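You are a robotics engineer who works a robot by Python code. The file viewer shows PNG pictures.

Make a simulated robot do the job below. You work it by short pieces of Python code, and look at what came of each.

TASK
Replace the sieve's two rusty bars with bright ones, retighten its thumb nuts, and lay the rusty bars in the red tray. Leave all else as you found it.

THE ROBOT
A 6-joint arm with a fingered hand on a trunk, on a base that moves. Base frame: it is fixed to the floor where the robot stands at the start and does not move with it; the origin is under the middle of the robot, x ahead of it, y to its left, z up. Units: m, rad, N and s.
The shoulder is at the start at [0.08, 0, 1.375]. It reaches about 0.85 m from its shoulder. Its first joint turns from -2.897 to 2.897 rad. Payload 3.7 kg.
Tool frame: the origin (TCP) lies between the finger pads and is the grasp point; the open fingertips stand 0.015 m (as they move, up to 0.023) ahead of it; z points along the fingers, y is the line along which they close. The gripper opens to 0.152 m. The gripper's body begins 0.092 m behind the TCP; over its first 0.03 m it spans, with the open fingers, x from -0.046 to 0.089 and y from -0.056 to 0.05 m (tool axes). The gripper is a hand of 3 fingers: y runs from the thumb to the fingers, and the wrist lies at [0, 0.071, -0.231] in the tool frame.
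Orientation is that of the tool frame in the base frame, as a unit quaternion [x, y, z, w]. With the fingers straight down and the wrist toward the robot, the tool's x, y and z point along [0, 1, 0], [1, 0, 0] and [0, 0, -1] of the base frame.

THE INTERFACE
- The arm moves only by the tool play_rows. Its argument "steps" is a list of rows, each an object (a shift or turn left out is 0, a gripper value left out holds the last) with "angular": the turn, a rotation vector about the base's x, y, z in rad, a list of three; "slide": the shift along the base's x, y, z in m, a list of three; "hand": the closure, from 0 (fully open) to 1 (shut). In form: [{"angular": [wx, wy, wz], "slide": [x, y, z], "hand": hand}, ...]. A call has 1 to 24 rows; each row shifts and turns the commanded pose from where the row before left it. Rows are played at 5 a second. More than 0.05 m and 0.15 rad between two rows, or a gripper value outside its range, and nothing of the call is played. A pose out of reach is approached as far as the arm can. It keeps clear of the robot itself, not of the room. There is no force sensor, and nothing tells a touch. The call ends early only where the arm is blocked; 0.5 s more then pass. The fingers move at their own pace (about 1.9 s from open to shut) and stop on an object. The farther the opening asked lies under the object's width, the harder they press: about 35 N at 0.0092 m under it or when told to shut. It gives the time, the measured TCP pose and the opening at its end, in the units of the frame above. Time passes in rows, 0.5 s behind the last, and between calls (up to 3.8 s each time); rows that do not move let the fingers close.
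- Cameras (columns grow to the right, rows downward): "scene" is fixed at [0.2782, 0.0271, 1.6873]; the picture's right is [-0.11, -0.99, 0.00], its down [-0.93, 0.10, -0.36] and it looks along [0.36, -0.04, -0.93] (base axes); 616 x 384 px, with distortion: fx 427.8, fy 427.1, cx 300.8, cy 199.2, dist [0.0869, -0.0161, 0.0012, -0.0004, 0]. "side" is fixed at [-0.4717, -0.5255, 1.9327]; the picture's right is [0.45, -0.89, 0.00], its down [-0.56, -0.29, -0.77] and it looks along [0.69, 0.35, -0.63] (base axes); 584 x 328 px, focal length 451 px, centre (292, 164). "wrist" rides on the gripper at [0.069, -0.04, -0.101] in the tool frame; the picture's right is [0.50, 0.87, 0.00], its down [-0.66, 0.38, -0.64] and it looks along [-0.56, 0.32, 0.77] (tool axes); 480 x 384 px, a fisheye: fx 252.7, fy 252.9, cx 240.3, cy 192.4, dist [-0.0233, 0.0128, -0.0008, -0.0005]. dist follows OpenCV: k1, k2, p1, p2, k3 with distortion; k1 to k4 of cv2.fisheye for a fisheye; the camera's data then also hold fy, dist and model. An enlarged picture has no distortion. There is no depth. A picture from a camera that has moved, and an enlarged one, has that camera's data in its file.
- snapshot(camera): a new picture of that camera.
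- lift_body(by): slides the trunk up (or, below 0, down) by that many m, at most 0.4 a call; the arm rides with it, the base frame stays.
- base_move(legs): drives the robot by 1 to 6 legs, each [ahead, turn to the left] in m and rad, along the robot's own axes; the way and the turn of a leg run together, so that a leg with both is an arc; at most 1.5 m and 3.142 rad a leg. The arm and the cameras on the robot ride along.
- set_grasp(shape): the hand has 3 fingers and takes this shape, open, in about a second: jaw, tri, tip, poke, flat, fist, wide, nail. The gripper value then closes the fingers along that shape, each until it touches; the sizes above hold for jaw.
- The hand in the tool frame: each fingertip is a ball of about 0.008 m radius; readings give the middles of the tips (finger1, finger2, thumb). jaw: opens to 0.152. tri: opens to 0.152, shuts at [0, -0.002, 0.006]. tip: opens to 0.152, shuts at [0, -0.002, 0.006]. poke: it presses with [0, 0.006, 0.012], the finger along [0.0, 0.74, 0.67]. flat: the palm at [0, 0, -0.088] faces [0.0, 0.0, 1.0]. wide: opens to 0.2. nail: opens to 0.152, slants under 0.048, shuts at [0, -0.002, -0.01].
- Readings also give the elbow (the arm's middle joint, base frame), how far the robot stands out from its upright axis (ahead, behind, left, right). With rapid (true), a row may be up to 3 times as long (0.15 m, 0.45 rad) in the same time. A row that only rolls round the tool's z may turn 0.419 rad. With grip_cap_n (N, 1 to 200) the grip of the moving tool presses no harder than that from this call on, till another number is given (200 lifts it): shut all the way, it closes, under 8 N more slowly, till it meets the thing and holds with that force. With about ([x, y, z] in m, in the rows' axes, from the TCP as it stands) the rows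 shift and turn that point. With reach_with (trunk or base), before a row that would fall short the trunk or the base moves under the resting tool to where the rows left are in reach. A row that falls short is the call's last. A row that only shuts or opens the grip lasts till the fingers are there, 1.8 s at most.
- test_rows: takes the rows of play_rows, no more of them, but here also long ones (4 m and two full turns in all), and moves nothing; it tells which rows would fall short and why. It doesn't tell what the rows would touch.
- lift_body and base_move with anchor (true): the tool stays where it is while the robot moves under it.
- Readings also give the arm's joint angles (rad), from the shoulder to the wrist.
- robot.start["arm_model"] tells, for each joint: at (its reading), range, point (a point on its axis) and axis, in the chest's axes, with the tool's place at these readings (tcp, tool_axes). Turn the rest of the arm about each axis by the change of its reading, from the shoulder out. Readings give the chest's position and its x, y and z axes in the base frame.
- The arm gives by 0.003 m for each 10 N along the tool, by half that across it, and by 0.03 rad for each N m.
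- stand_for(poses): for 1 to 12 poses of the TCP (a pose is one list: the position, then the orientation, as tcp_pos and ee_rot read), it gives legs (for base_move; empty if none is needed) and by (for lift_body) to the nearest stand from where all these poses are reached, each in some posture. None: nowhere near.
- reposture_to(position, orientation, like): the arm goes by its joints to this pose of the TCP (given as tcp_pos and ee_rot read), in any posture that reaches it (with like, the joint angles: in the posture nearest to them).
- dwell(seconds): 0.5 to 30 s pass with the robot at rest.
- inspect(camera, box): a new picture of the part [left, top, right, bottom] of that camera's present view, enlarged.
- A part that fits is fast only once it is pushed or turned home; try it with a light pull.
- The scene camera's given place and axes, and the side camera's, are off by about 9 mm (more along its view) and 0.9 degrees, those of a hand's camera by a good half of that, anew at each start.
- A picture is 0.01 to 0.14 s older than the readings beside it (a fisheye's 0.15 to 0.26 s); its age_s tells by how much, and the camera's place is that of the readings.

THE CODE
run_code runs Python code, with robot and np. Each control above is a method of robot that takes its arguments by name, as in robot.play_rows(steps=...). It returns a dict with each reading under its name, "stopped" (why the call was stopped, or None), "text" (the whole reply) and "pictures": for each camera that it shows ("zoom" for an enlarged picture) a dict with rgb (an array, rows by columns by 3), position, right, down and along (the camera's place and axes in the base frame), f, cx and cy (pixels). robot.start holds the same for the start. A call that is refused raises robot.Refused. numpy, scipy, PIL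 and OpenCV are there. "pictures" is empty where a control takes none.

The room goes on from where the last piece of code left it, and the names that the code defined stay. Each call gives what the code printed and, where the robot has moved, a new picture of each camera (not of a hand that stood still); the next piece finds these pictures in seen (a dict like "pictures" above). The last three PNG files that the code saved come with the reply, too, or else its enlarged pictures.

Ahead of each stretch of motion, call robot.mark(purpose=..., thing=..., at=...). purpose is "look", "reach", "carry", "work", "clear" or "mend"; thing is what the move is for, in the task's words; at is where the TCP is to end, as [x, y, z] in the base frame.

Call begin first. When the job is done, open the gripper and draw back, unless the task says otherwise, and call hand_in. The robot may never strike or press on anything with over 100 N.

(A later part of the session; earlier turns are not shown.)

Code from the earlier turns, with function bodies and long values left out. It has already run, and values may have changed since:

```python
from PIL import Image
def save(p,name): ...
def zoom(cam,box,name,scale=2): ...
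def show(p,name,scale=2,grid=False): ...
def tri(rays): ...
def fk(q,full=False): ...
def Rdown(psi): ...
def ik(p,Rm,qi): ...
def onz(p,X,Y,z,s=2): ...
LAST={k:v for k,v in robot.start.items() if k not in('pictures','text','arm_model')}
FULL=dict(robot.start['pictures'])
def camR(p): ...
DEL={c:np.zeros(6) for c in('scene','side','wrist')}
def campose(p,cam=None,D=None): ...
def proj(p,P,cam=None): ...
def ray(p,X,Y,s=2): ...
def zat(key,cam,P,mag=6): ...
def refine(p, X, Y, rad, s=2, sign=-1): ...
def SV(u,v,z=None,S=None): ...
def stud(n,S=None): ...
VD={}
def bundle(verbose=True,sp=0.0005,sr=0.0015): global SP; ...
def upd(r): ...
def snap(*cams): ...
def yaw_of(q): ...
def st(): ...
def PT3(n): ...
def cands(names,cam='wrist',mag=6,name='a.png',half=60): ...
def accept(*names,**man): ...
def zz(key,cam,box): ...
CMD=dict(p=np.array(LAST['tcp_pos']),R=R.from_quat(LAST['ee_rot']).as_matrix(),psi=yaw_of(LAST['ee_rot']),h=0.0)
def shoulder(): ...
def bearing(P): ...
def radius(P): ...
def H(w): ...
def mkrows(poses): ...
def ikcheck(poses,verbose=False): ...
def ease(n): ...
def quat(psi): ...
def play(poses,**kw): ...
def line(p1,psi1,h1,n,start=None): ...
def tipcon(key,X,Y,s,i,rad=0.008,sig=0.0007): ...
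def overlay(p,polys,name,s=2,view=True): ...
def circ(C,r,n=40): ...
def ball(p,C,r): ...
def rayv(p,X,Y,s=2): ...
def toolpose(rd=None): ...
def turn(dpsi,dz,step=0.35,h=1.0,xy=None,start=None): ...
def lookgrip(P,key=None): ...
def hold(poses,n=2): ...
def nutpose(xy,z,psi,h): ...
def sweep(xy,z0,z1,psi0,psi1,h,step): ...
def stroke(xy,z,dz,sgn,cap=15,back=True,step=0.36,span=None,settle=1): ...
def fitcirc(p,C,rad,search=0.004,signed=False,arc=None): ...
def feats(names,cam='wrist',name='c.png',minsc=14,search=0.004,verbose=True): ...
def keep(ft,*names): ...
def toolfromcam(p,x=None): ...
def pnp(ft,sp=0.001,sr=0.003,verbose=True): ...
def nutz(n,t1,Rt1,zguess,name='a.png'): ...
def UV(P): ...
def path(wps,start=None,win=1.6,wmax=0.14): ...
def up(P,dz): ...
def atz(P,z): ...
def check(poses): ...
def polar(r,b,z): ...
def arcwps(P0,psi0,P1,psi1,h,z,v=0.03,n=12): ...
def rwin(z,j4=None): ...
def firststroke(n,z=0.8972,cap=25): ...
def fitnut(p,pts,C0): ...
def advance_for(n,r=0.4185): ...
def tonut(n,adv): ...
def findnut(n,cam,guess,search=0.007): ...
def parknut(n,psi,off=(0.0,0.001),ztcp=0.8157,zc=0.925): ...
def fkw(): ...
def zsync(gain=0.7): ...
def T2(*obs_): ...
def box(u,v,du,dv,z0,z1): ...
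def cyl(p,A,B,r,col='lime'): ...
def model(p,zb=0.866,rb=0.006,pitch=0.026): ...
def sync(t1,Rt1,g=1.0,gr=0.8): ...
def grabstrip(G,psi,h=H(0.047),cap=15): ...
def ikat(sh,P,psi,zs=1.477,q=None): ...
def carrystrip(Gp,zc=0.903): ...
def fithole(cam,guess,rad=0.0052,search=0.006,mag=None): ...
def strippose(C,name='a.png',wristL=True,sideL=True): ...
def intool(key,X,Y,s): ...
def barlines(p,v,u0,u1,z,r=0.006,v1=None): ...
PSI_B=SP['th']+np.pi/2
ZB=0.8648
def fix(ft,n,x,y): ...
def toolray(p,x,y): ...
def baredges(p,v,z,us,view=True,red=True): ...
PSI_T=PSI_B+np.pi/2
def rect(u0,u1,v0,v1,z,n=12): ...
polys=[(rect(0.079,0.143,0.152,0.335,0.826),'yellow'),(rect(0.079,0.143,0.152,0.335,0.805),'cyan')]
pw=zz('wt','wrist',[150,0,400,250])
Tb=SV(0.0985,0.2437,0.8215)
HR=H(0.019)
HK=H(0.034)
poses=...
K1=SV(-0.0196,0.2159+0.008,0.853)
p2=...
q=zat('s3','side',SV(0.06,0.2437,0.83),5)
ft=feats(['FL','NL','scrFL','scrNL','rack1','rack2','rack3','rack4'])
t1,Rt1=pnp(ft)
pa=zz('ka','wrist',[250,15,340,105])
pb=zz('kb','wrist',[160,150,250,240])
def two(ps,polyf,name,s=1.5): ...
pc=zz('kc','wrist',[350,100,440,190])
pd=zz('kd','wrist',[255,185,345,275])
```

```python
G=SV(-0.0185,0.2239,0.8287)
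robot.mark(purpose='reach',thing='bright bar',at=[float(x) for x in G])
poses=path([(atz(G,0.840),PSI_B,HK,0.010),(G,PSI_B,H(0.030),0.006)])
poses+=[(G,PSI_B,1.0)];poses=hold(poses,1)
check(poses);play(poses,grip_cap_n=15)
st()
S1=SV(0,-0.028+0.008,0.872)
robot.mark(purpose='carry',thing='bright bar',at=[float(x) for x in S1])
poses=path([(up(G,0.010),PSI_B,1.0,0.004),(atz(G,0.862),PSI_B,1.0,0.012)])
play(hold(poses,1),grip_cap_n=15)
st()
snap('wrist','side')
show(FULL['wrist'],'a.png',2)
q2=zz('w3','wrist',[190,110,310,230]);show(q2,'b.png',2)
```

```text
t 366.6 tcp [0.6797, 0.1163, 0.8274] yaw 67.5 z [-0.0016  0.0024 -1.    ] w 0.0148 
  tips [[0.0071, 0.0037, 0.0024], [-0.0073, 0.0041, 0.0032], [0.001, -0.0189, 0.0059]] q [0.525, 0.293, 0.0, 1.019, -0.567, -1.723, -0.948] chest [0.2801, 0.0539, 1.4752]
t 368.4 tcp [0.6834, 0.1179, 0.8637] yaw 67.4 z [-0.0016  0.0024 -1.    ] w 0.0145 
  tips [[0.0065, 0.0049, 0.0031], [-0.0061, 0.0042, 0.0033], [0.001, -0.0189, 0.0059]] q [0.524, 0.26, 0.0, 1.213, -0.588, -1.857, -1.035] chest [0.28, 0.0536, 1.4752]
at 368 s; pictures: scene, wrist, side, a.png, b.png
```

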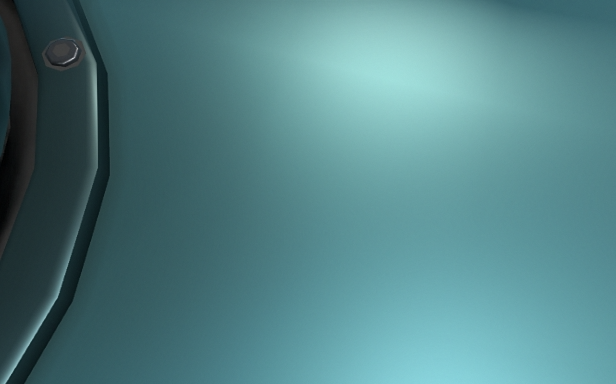

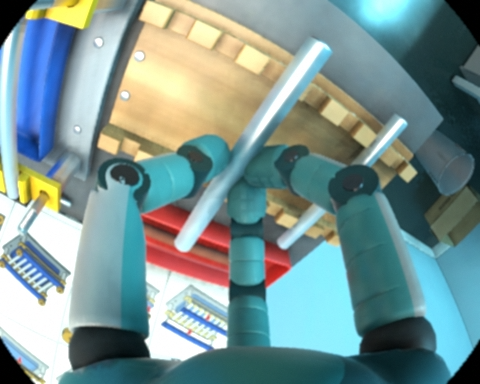

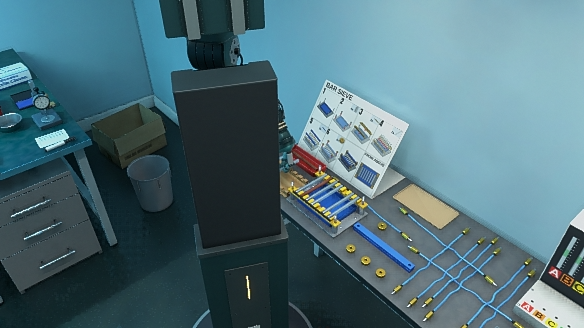

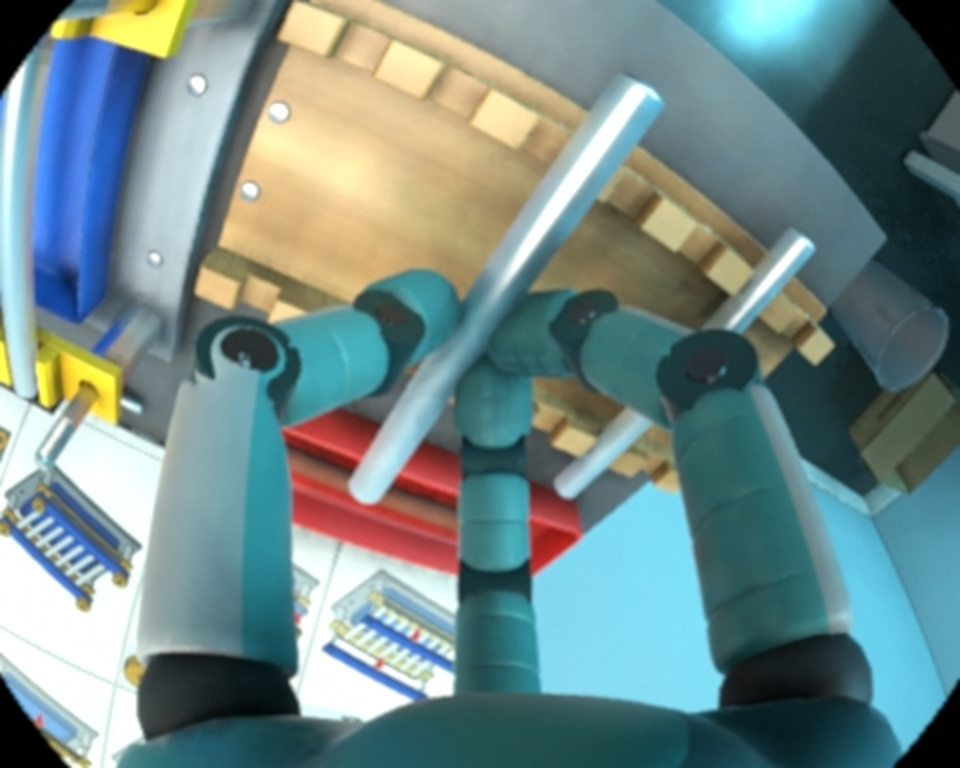

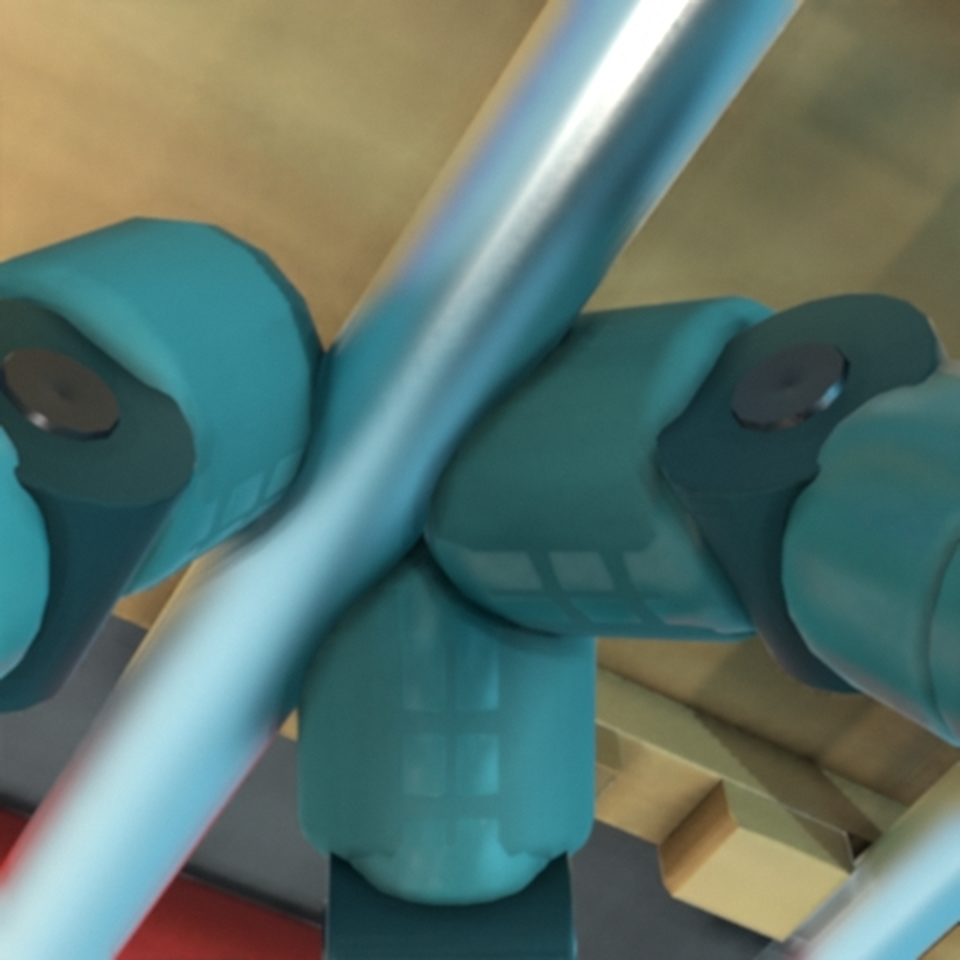

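```python
S1=SV(0,-0.020,0.892)
poses=path([(SV(-0.014,0.185,0.900),PSI_B,1.0,0.02),(SV(-0.008,0.145,0.915),PSI_B,1.0,0.022),(SV(0,0.06,0.915),PSI_B,1.0,0.025),(atz(S1,0.902),PSI_B,1.0,0.02),(S1,PSI_B,1.0,0.008)],win=1.6)
print(len(poses));check(poses)
play(hold(poses,2),grip_cap_n=15)
st()
snap('wrist','side')
show(FULL['wrist'],'a.png',2)
q=zat('s3','side',CMD['p']+[0,0,-0.01],6);show(q,'b.png',2)
ft=feats(['NL','NR','FL','FR','scrFR','scrNR'])
```

```text
16
t 372.1 tcp [0.6055, -0.1168, 0.8911] yaw 67.4 z [-0.0016  0.0024 -1.    ] w 0.0144 
  tips [[0.0065, 0.0049, 0.0031], [-0.0061, 0.0042, 0.0033], [0.001, -0.0189, 0.0059]] q [1.218, 0.105, 0.0, 1.536, -0.693, -1.56, -1.693] chest [0.2798, 0.0534, 1.4752]
at 372 s; pictures: scene, wrist, side, a.png, b.png, c.png
```

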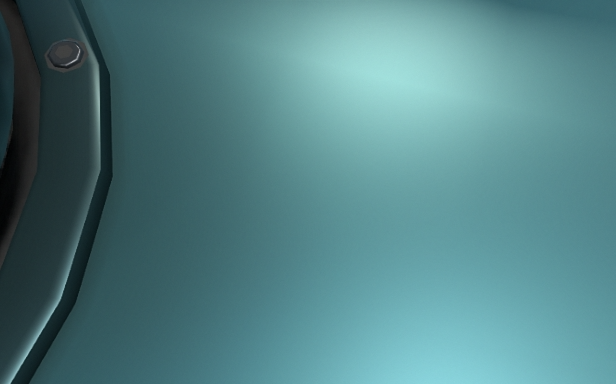

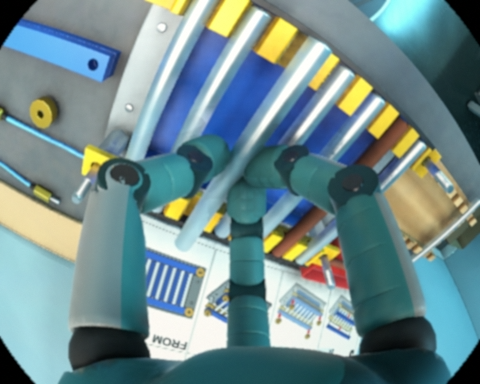

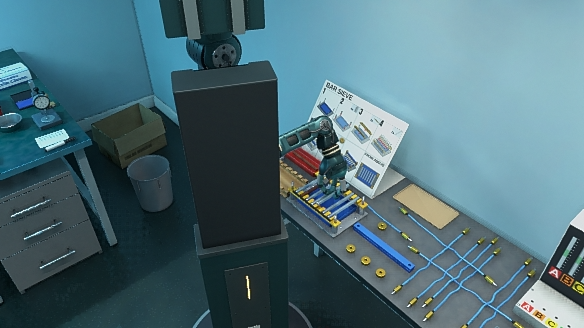

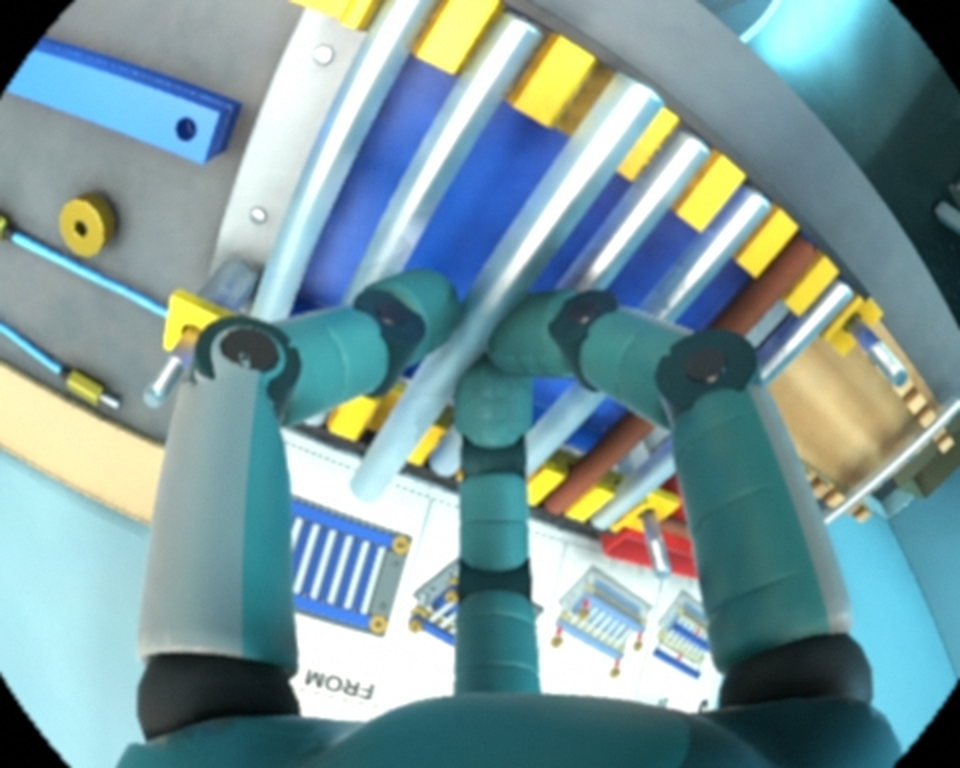

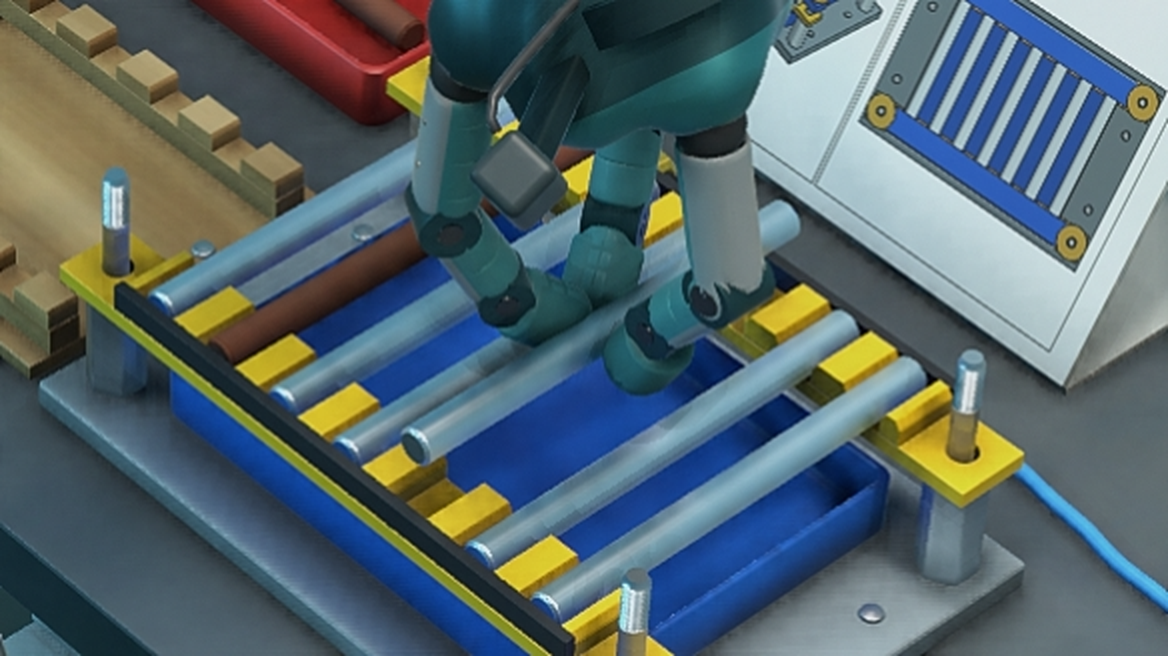

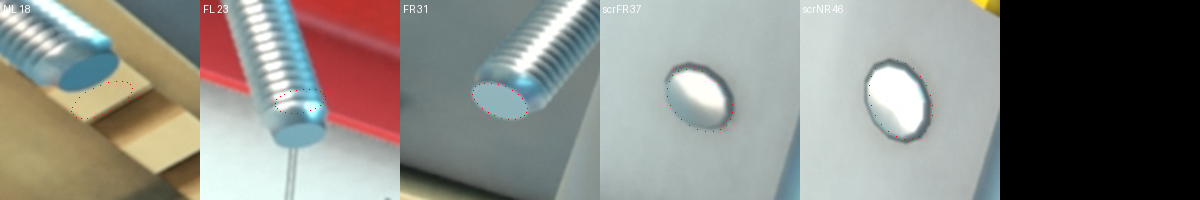

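```python
fix(ft,'NL',88,71);fix(ft,'FL',100,135)
t1,Rt1=pnp(ft);print(UV(t1),UV(CMD['p']))
pa=zz('ka','wrist',[255,5,345,95]);pb=zz('kb','wrist',[150,185,240,275])
def pl(p,zb=0.888,vb=-0.027):
    return barlines(p,vb,-0.073,0.073,zb)+[(P,'orange' if c!='red' else 'magenta') for v in (-0.054,-0.027,0) for P,c in barlines(p,v,-0.073,0.073,ZB)]
two([pa,pb],pl,'a.png',2)
overlay(q,pl(q),'t.png',4);im=Image.open('t.png')
Image.fromarray(np.hstack([np.asarray(im.crop((620,780,1120,1180)).resize((1000,800),Image.LANCZOS)),np.asarray(im.crop((1350,350,1850,750)).resize((1000,800),Image.LANCZOS))])).save('b.png')
```

```text
pnp tcp [ 0.6075 -0.1156  0.892 ] cam-only [ 0.6067 -0.1159  0.8921] cmd [ 0.6078 -0.1147  0.892 ] z [-0.0019  0.0052 -1.    ] yaw 67.46 ['NL', 'FL', 'FR', 'scrFR', 'scrNR']
[ 0.0001 -0.021   0.892 ] [-0.    -0.02   0.892]
at 372 s; pictures: a.png, b.png
```

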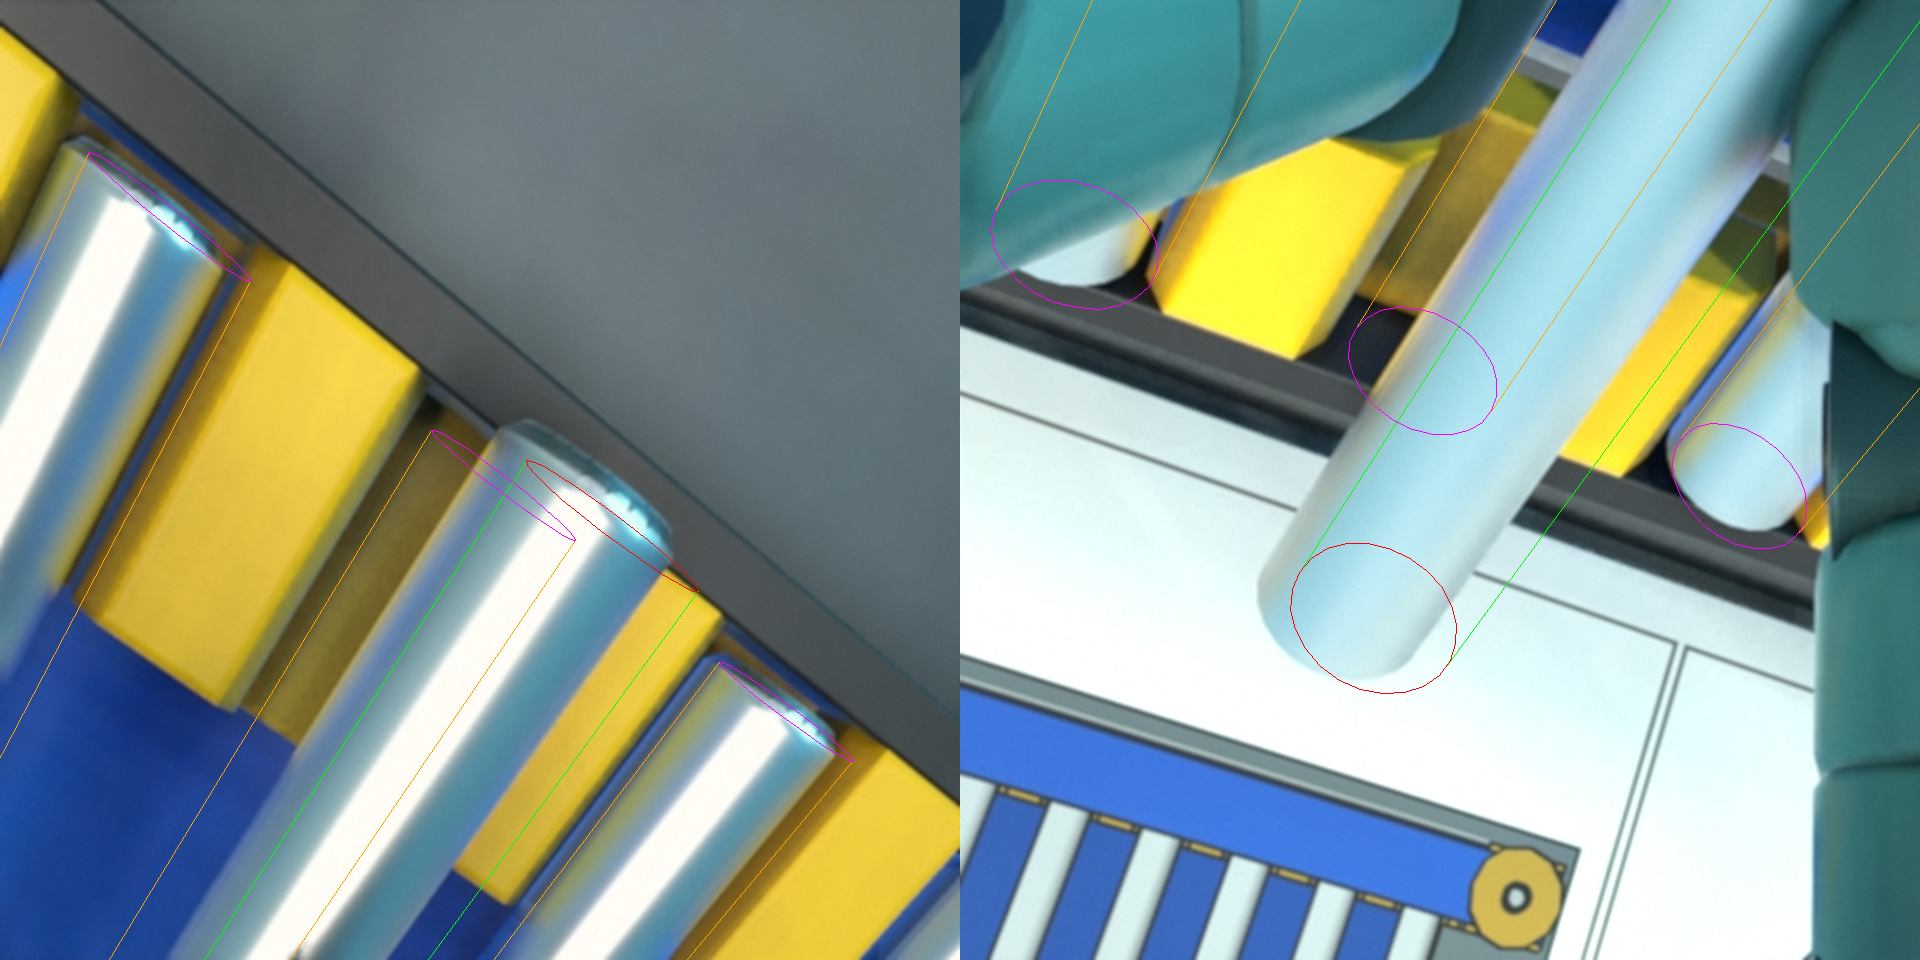

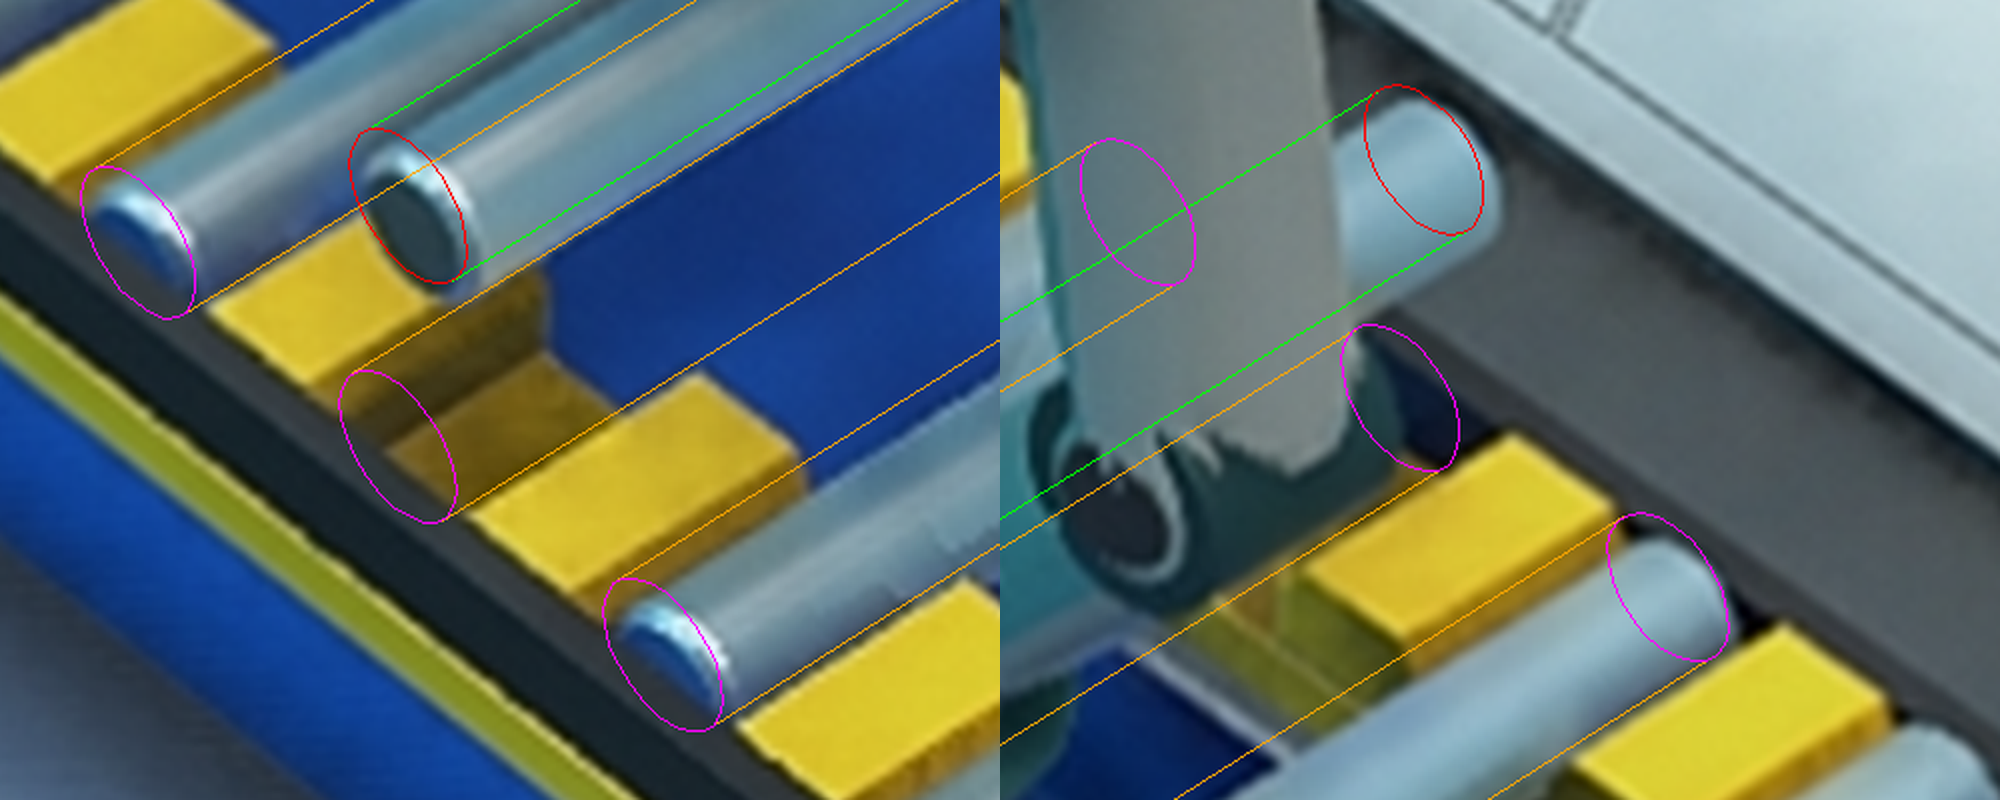

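```python
def rv(p,x,y):
    vk=(p['cam'],p['view']);old=DEL[p['cam']]
    if vk in VD: DEL[p['cam']]=old+VD[vk]
    r=ray(p,x,y,1);DEL[p['cam']]=old;return r
def tri2(rays):
    A=sum(np.eye(3)-np.outer(d,d) for o,d in rays);b=sum((np.eye(3)-np.outer(d,d))@o for o,d in rays);X=np.linalg.solve(A,b)
    return UV(X),round(float(np.linalg.norm(np.cross(X-rays[0][0],rays[0][1])))*2000,2)
sn=lambda x,y:rv(q,(620+x/2)/4,(780+y/2)/4);sf=lambda x,y:rv(q,(1350+(x-1000)/2)/4,(350+y/2)/4)
print('held near',tri2([rv(pa,597/2,472/2),sn(412,226)]))
print('nb -54 near',tri2([rv(pa,150/2,197/2),sn(660,662)]))
print('nb 0 near',tri2([rv(pa,775/2,691/2),sn(137,250)]))
print('held far',tri2([rv(pb,385/2,603/2),sf(1443,175)]))
print('nb -54 far',tri2([rv(pb,112/2,222/2),sf(1680,605)]))
for nm,(x,y) in dict(wall1=(420,372),wall2=(745,628),wall3=(245,237)).items():
    o,d=rv(pa,x/2,y/2);print(nm,UV(o+d*(0.874-o[2])/d[2]))
for nm,(x,y) in dict(t1L=(113,618),t1R=(220,705),t2L=(462,868),t2R=(508,905),t1Lb=(75,597),t1Rb=(240,710)).items():
    o,d=rv(pa,x/2,y/2);print(nm,UV(o+d*(0.868-o[2])/d[2]))
```

```text
held near (array([-0.0745, -0.0294,  0.8886]), 0.68)
nb -54 near (array([-0.0736, -0.0552,  0.8652]), 1.28)
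nb 0 near (array([-0.0737, -0.0013,  0.865 ]), 1.08)
held far (array([ 0.0726, -0.0293,  0.8881]), 0.31)
nb -54 far (array([ 0.0736, -0.0547,  0.8628]), 0.63)
wall1 [-0.0741 -0.0378  0.874 ]
wall2 [-0.0744 -0.0107  0.874 ]
wall3 [-0.0738 -0.0505  0.874 ]
t1L [-0.0538 -0.046   0.868 ]
t1R [-0.0531 -0.0366  0.868 ]
t2L [-0.0534 -0.0146  0.868 ]
t2R [-0.0531 -0.0098  0.868 ]
t1Lb [-0.0535 -0.0489  0.868 ]
t1Rb [-0.0536 -0.0352  0.868 ]
at 372 s; pictures: none, as the robot has not moved
```

```python
G=SV(0.0009,-0.0188,0.8705)
poses=path([(atz(G,0.884),PSI_B,1.0,0.006),(G,PSI_B,1.0,0.004)],win=1.2)
play(hold(poses,1),grip_cap_n=15)
st()
snap('wrist','side')
pa=zz('ka','wrist',[255,5,345,95]);pb=zz('kb','wrist',[150,185,240,275])
two([pa,pb],lambda p:[],'a.png',1.5)
q=zat('s3','side',CMD['p']+[0,0,0.0],6);show(q,'b.png',2)
```

```text
t 373.7 tcp [0.6071, -0.116, 0.8711] yaw 67.4 z [-0.0016  0.0024 -1.    ] w 0.0144 
  tips [[0.0065, 0.0049, 0.0031], [-0.0061, 0.0042, 0.0033], [0.001, -0.0189, 0.0059]] q [1.215, 0.11, 0.0, 1.449, -0.695, -1.501, -1.639] chest [0.2799, 0.0534, 1.4752]
at 374 s; pictures: scene, wrist, side, t.png, a.png, b.png
```

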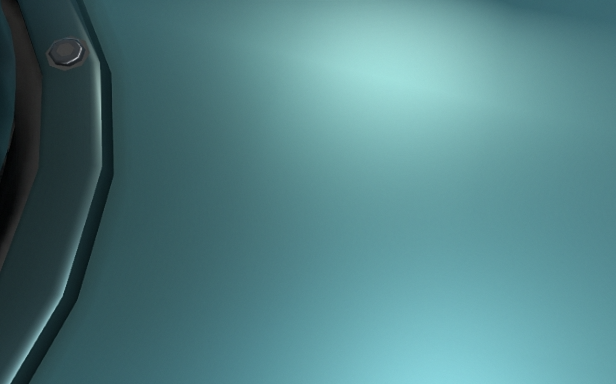

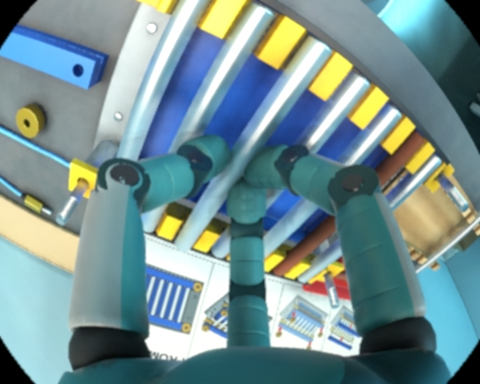

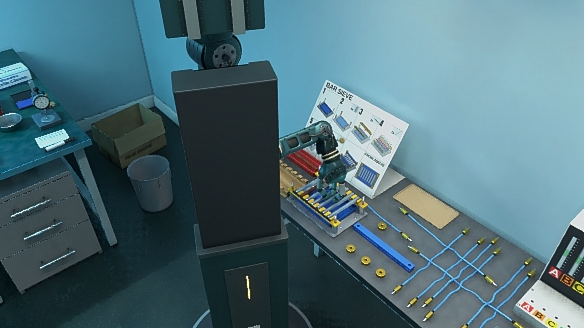

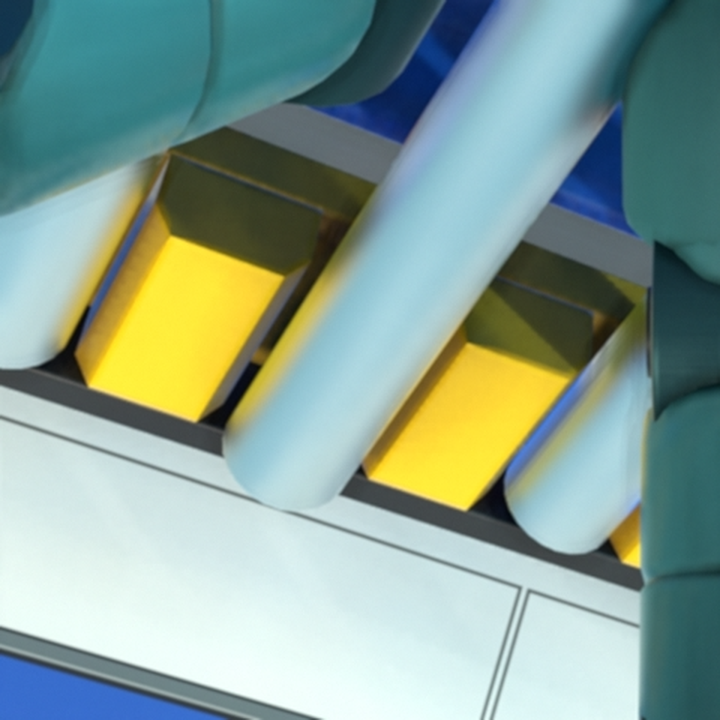

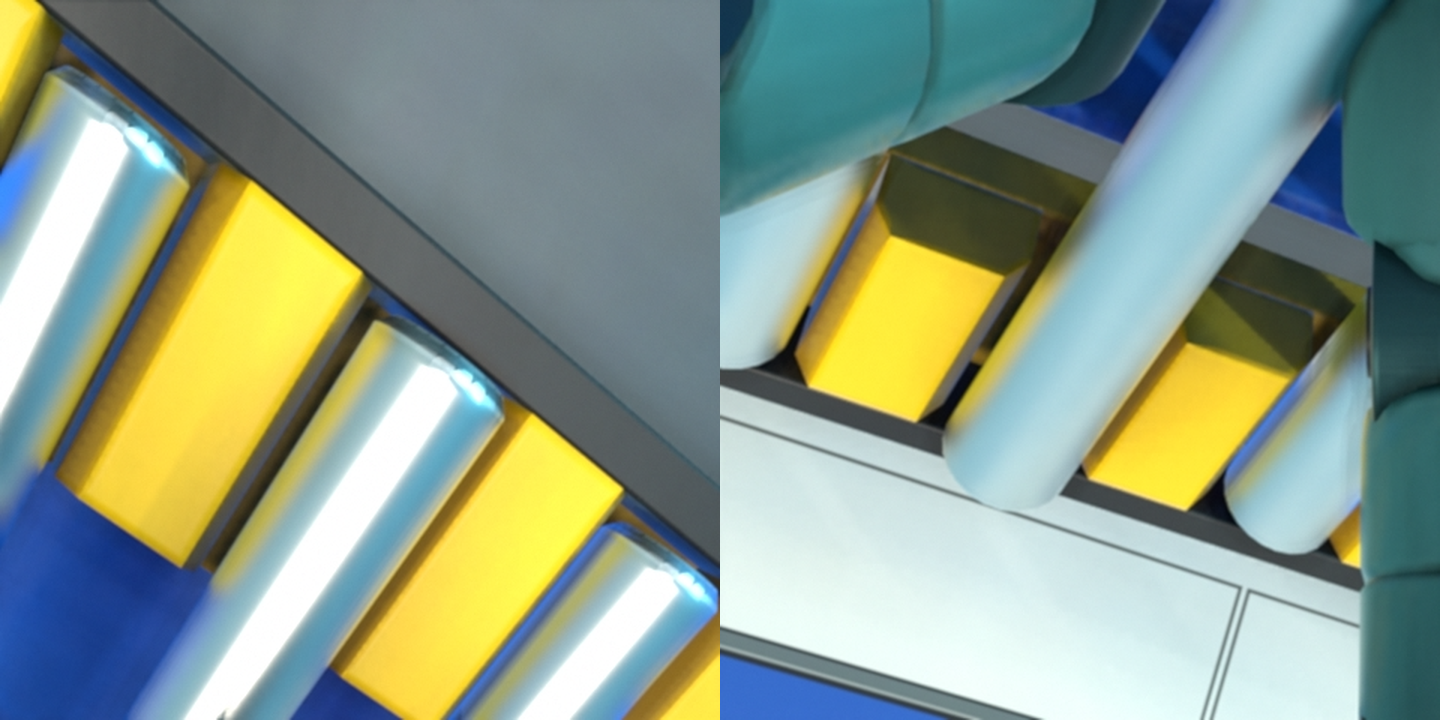

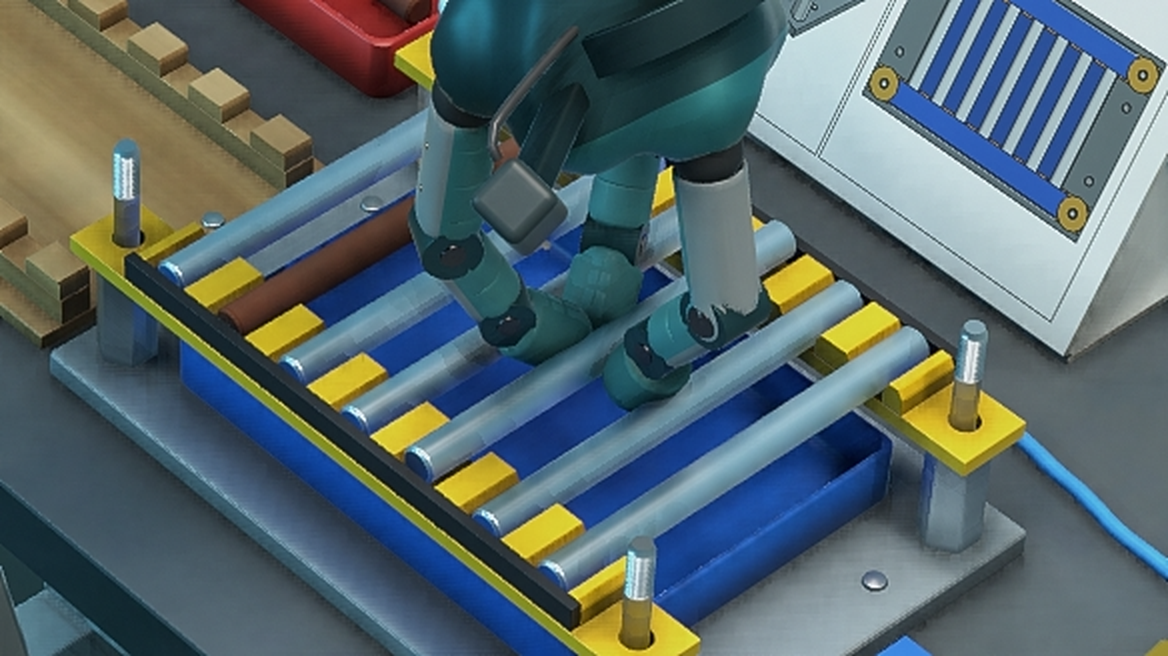

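```python
HB=H(0.0205)
G=CMD['p'].copy();G1=SV(0.0009,-0.0228,0.8712)
robot.mark(purpose='clear',thing='bright bar',at=[float(x) for x in atz(G1,0.89)])
poses=[((G+G1)/2,PSI_B,HB),(G1,PSI_B,HB),(G1,PSI_B,HB)]
L1=SV(0,0.0583,0.887)
p2=path([(atz(G1,0.878),PSI_B,HB,0.004),(atz(G1,0.893),PSI_B,HB,0.010),(atz(L1,0.895),PSI_B,HB,0.022),(L1,PSI_B,HB,0.008)],start=poses[-1],win=1.4)
check(poses+p2);print(len(p2))
play(poses+p2[:4],grip_cap_n=15)
robot.mark(purpose='reach',thing='left rusty bar',at=[float(x) for x in atz(L1,0.8703)])
play(hold(p2[4:],1),grip_cap_n=15)
st()
snap('wrist','side')
show(FULL['wrist'],'a.png',2)
q=zat('s3','side',SV(0,0,0.87),6);show(q,'b.png',2)
ft=feats(['NL','NR','FL','FR','scrFR','scrNR','scrFL','scrNL','rack1','rack2'])
```

```text
10
t 377.0 tcp [0.6359, -0.0443, 0.8853] yaw 67.4 z [-0.002   0.0004 -1.    ] w 0.0209 
  tips [[0.0166, 0.0092, 0.0067], [-0.0157, 0.0091, 0.0061], [0.0001, -0.0178, 0.0062]] q [0.983, 0.108, 0.0, 1.503, -0.696, -1.691, -1.494] chest [0.2797, 0.0534, 1.4752]
at 377 s; pictures: scene, wrist, side, a.png, b.png, c.png
```

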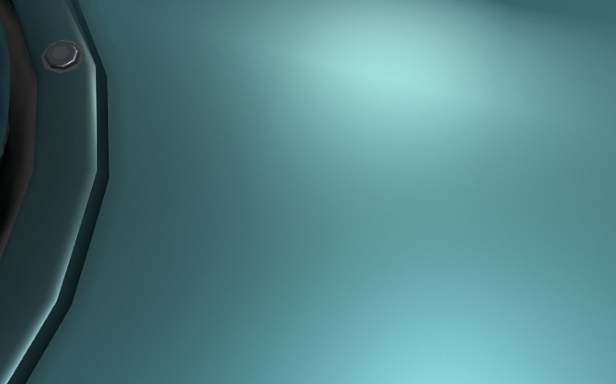

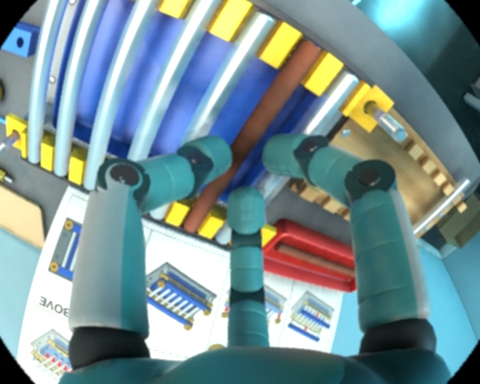

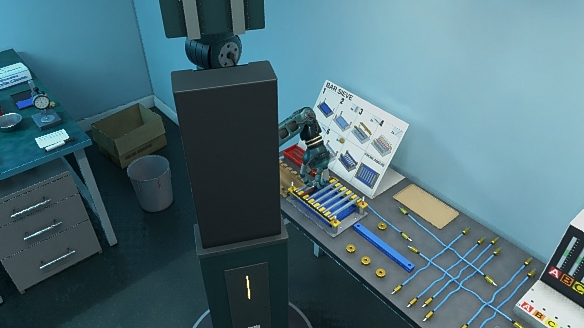

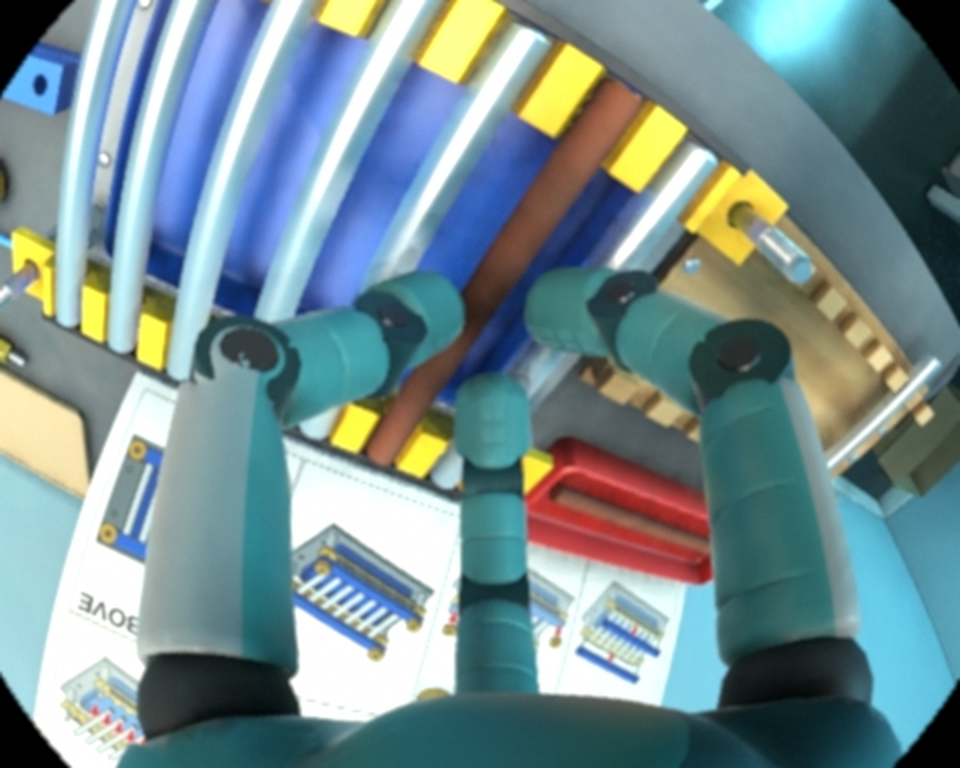

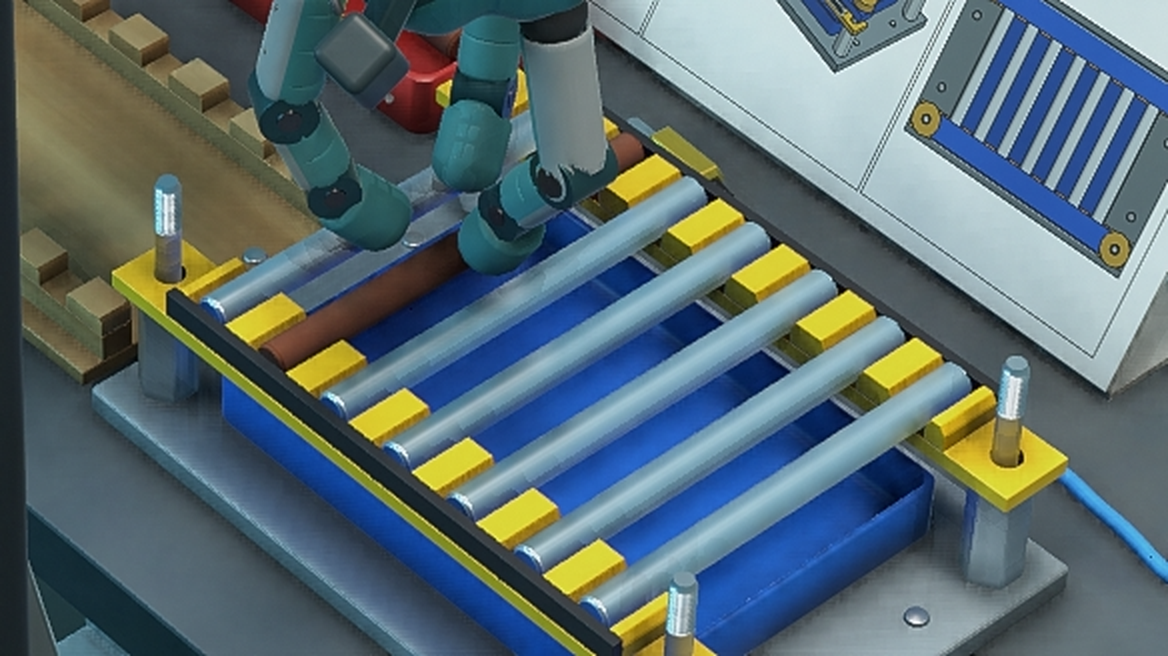

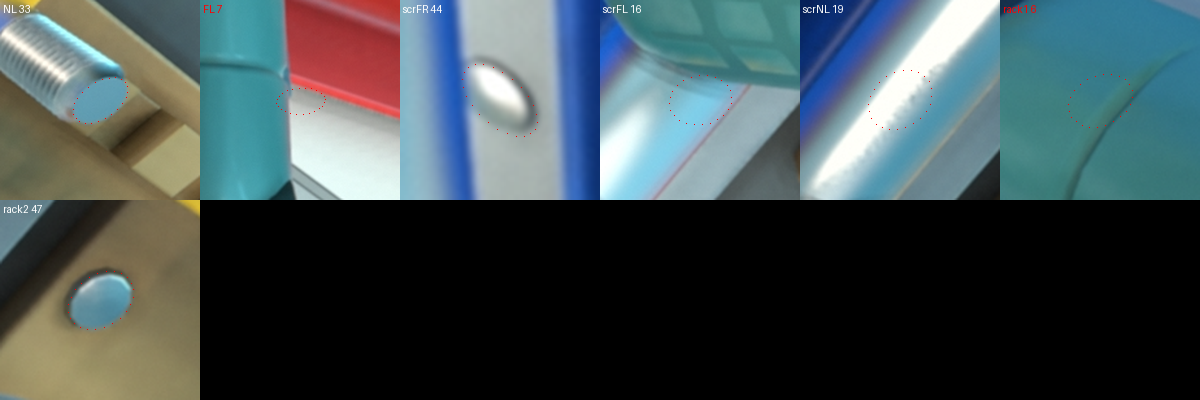

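```python
t0,Rt0=toolfromcam(FULL['wrist']);print(UV(t0),UV(CMD['p']))
q4=zz('w4','wrist',[215,40,335,160]);baredges(q4,0.053,0.864,[-0.045,-0.04,-0.035,-0.03,-0.02])
q5=zz('w5','wrist',[160,150,260,250]);baredges(q5,0.053,0.864,[0.035,0.04,0.045])
```

```text
[-0.001   0.0575  0.885 ] [0.     0.0583 0.887 ]
wrist u -0.045 edges -7.2 4.4 dia 11.6 off -1.4 n(v,z) 0.96 0.29
wrist u -0.04 edges -7.2 4.4 dia 11.6 off -1.4 n(v,z) 0.96 0.29
wrist u -0.035 edges -7.2 4.4 dia 11.6 off -1.4 n(v,z) 0.96 0.29
wrist u -0.03 edges -7.2 4.4 dia 11.6 off -1.4 n(v,z) 0.96 0.29
wrist u -0.02 edges -7.2 4.5 dia 11.7 off -1.4 n(v,z) 0.96 0.29
wrist u 0.035 edges -7.1 4.5 dia 11.6 off -1.3 n(v,z) 0.96 0.29
wrist u 0.04 edges -7.1 4.3 dia 11.4 off -1.4 n(v,z) 0.96 0.29
wrist u 0.045 edges -9.0 3.5 dia 12.5 off -2.8 n(v,z) 0.96 0.29
at 377 s; pictures: 683_zoom.png, 684_zoom.png
```

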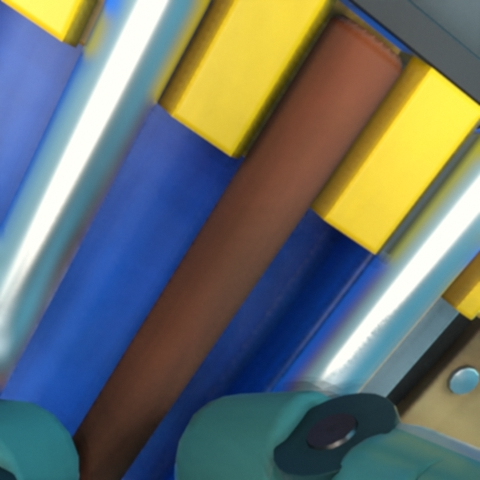

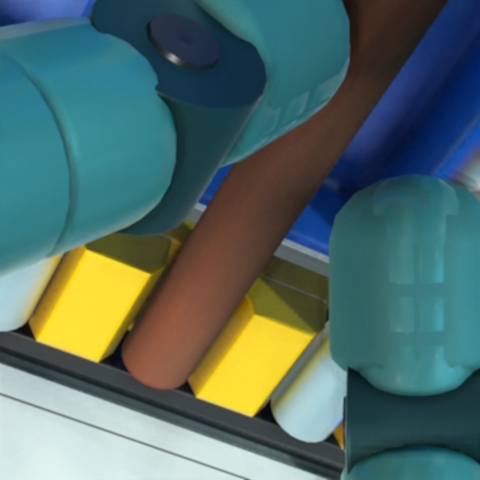

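```python
G=SV(0,0.0574,0.8702);G2=SV(0,0.0609,0.8702)
poses=path([(atz(G,0.880),PSI_B,HB,0.007),(G,PSI_B,HB,0.004)],win=1.2)
poses+=[(G,PSI_B,HB),((G+G2)/2,PSI_B,1.0),(G2,PSI_B,1.0)]
play(hold(poses,2),grip_cap_n=15)
st()
tp=np.array(LAST['fingertips'])
if tp[0,0]-tp[1,0]<0.016 and tp[2,1]<-0.016:
    robot.mark(purpose='carry',thing='left rusty bar',at=[float(x) for x in SV(0.095,0.2437,0.826)])
    poses=path([(up(G2,0.009),PSI_B,1.0,0.003),(atz(G2,0.897),PSI_B,1.0,0.008)])
    play(poses,grip_cap_n=15);st()
snap('wrist','side')
q2=zz('w3','wrist',[190,110,310,230]);show(q2,'a.png',2)
q=zat('s3','side',SV(0.06,0.14,0.86),4);show(q,'b.png',2)
```

```text
t 379.5 tcp [0.6379, -0.0428, 0.8705] yaw 67.5 z [ 0.  0. -1.] w 0.0142 
  tips [[0.0089, 0.0046, 0.0039], [-0.0083, 0.0047, 0.0064], [-0.0005, -0.0185, 0.0057]] q [0.976, 0.117, 0.0, 1.435, -0.693, -1.648, -1.45] chest [0.2788, 0.0542, 1.4753]
at 380 s; pictures: scene, wrist, side, a.png, b.png
```

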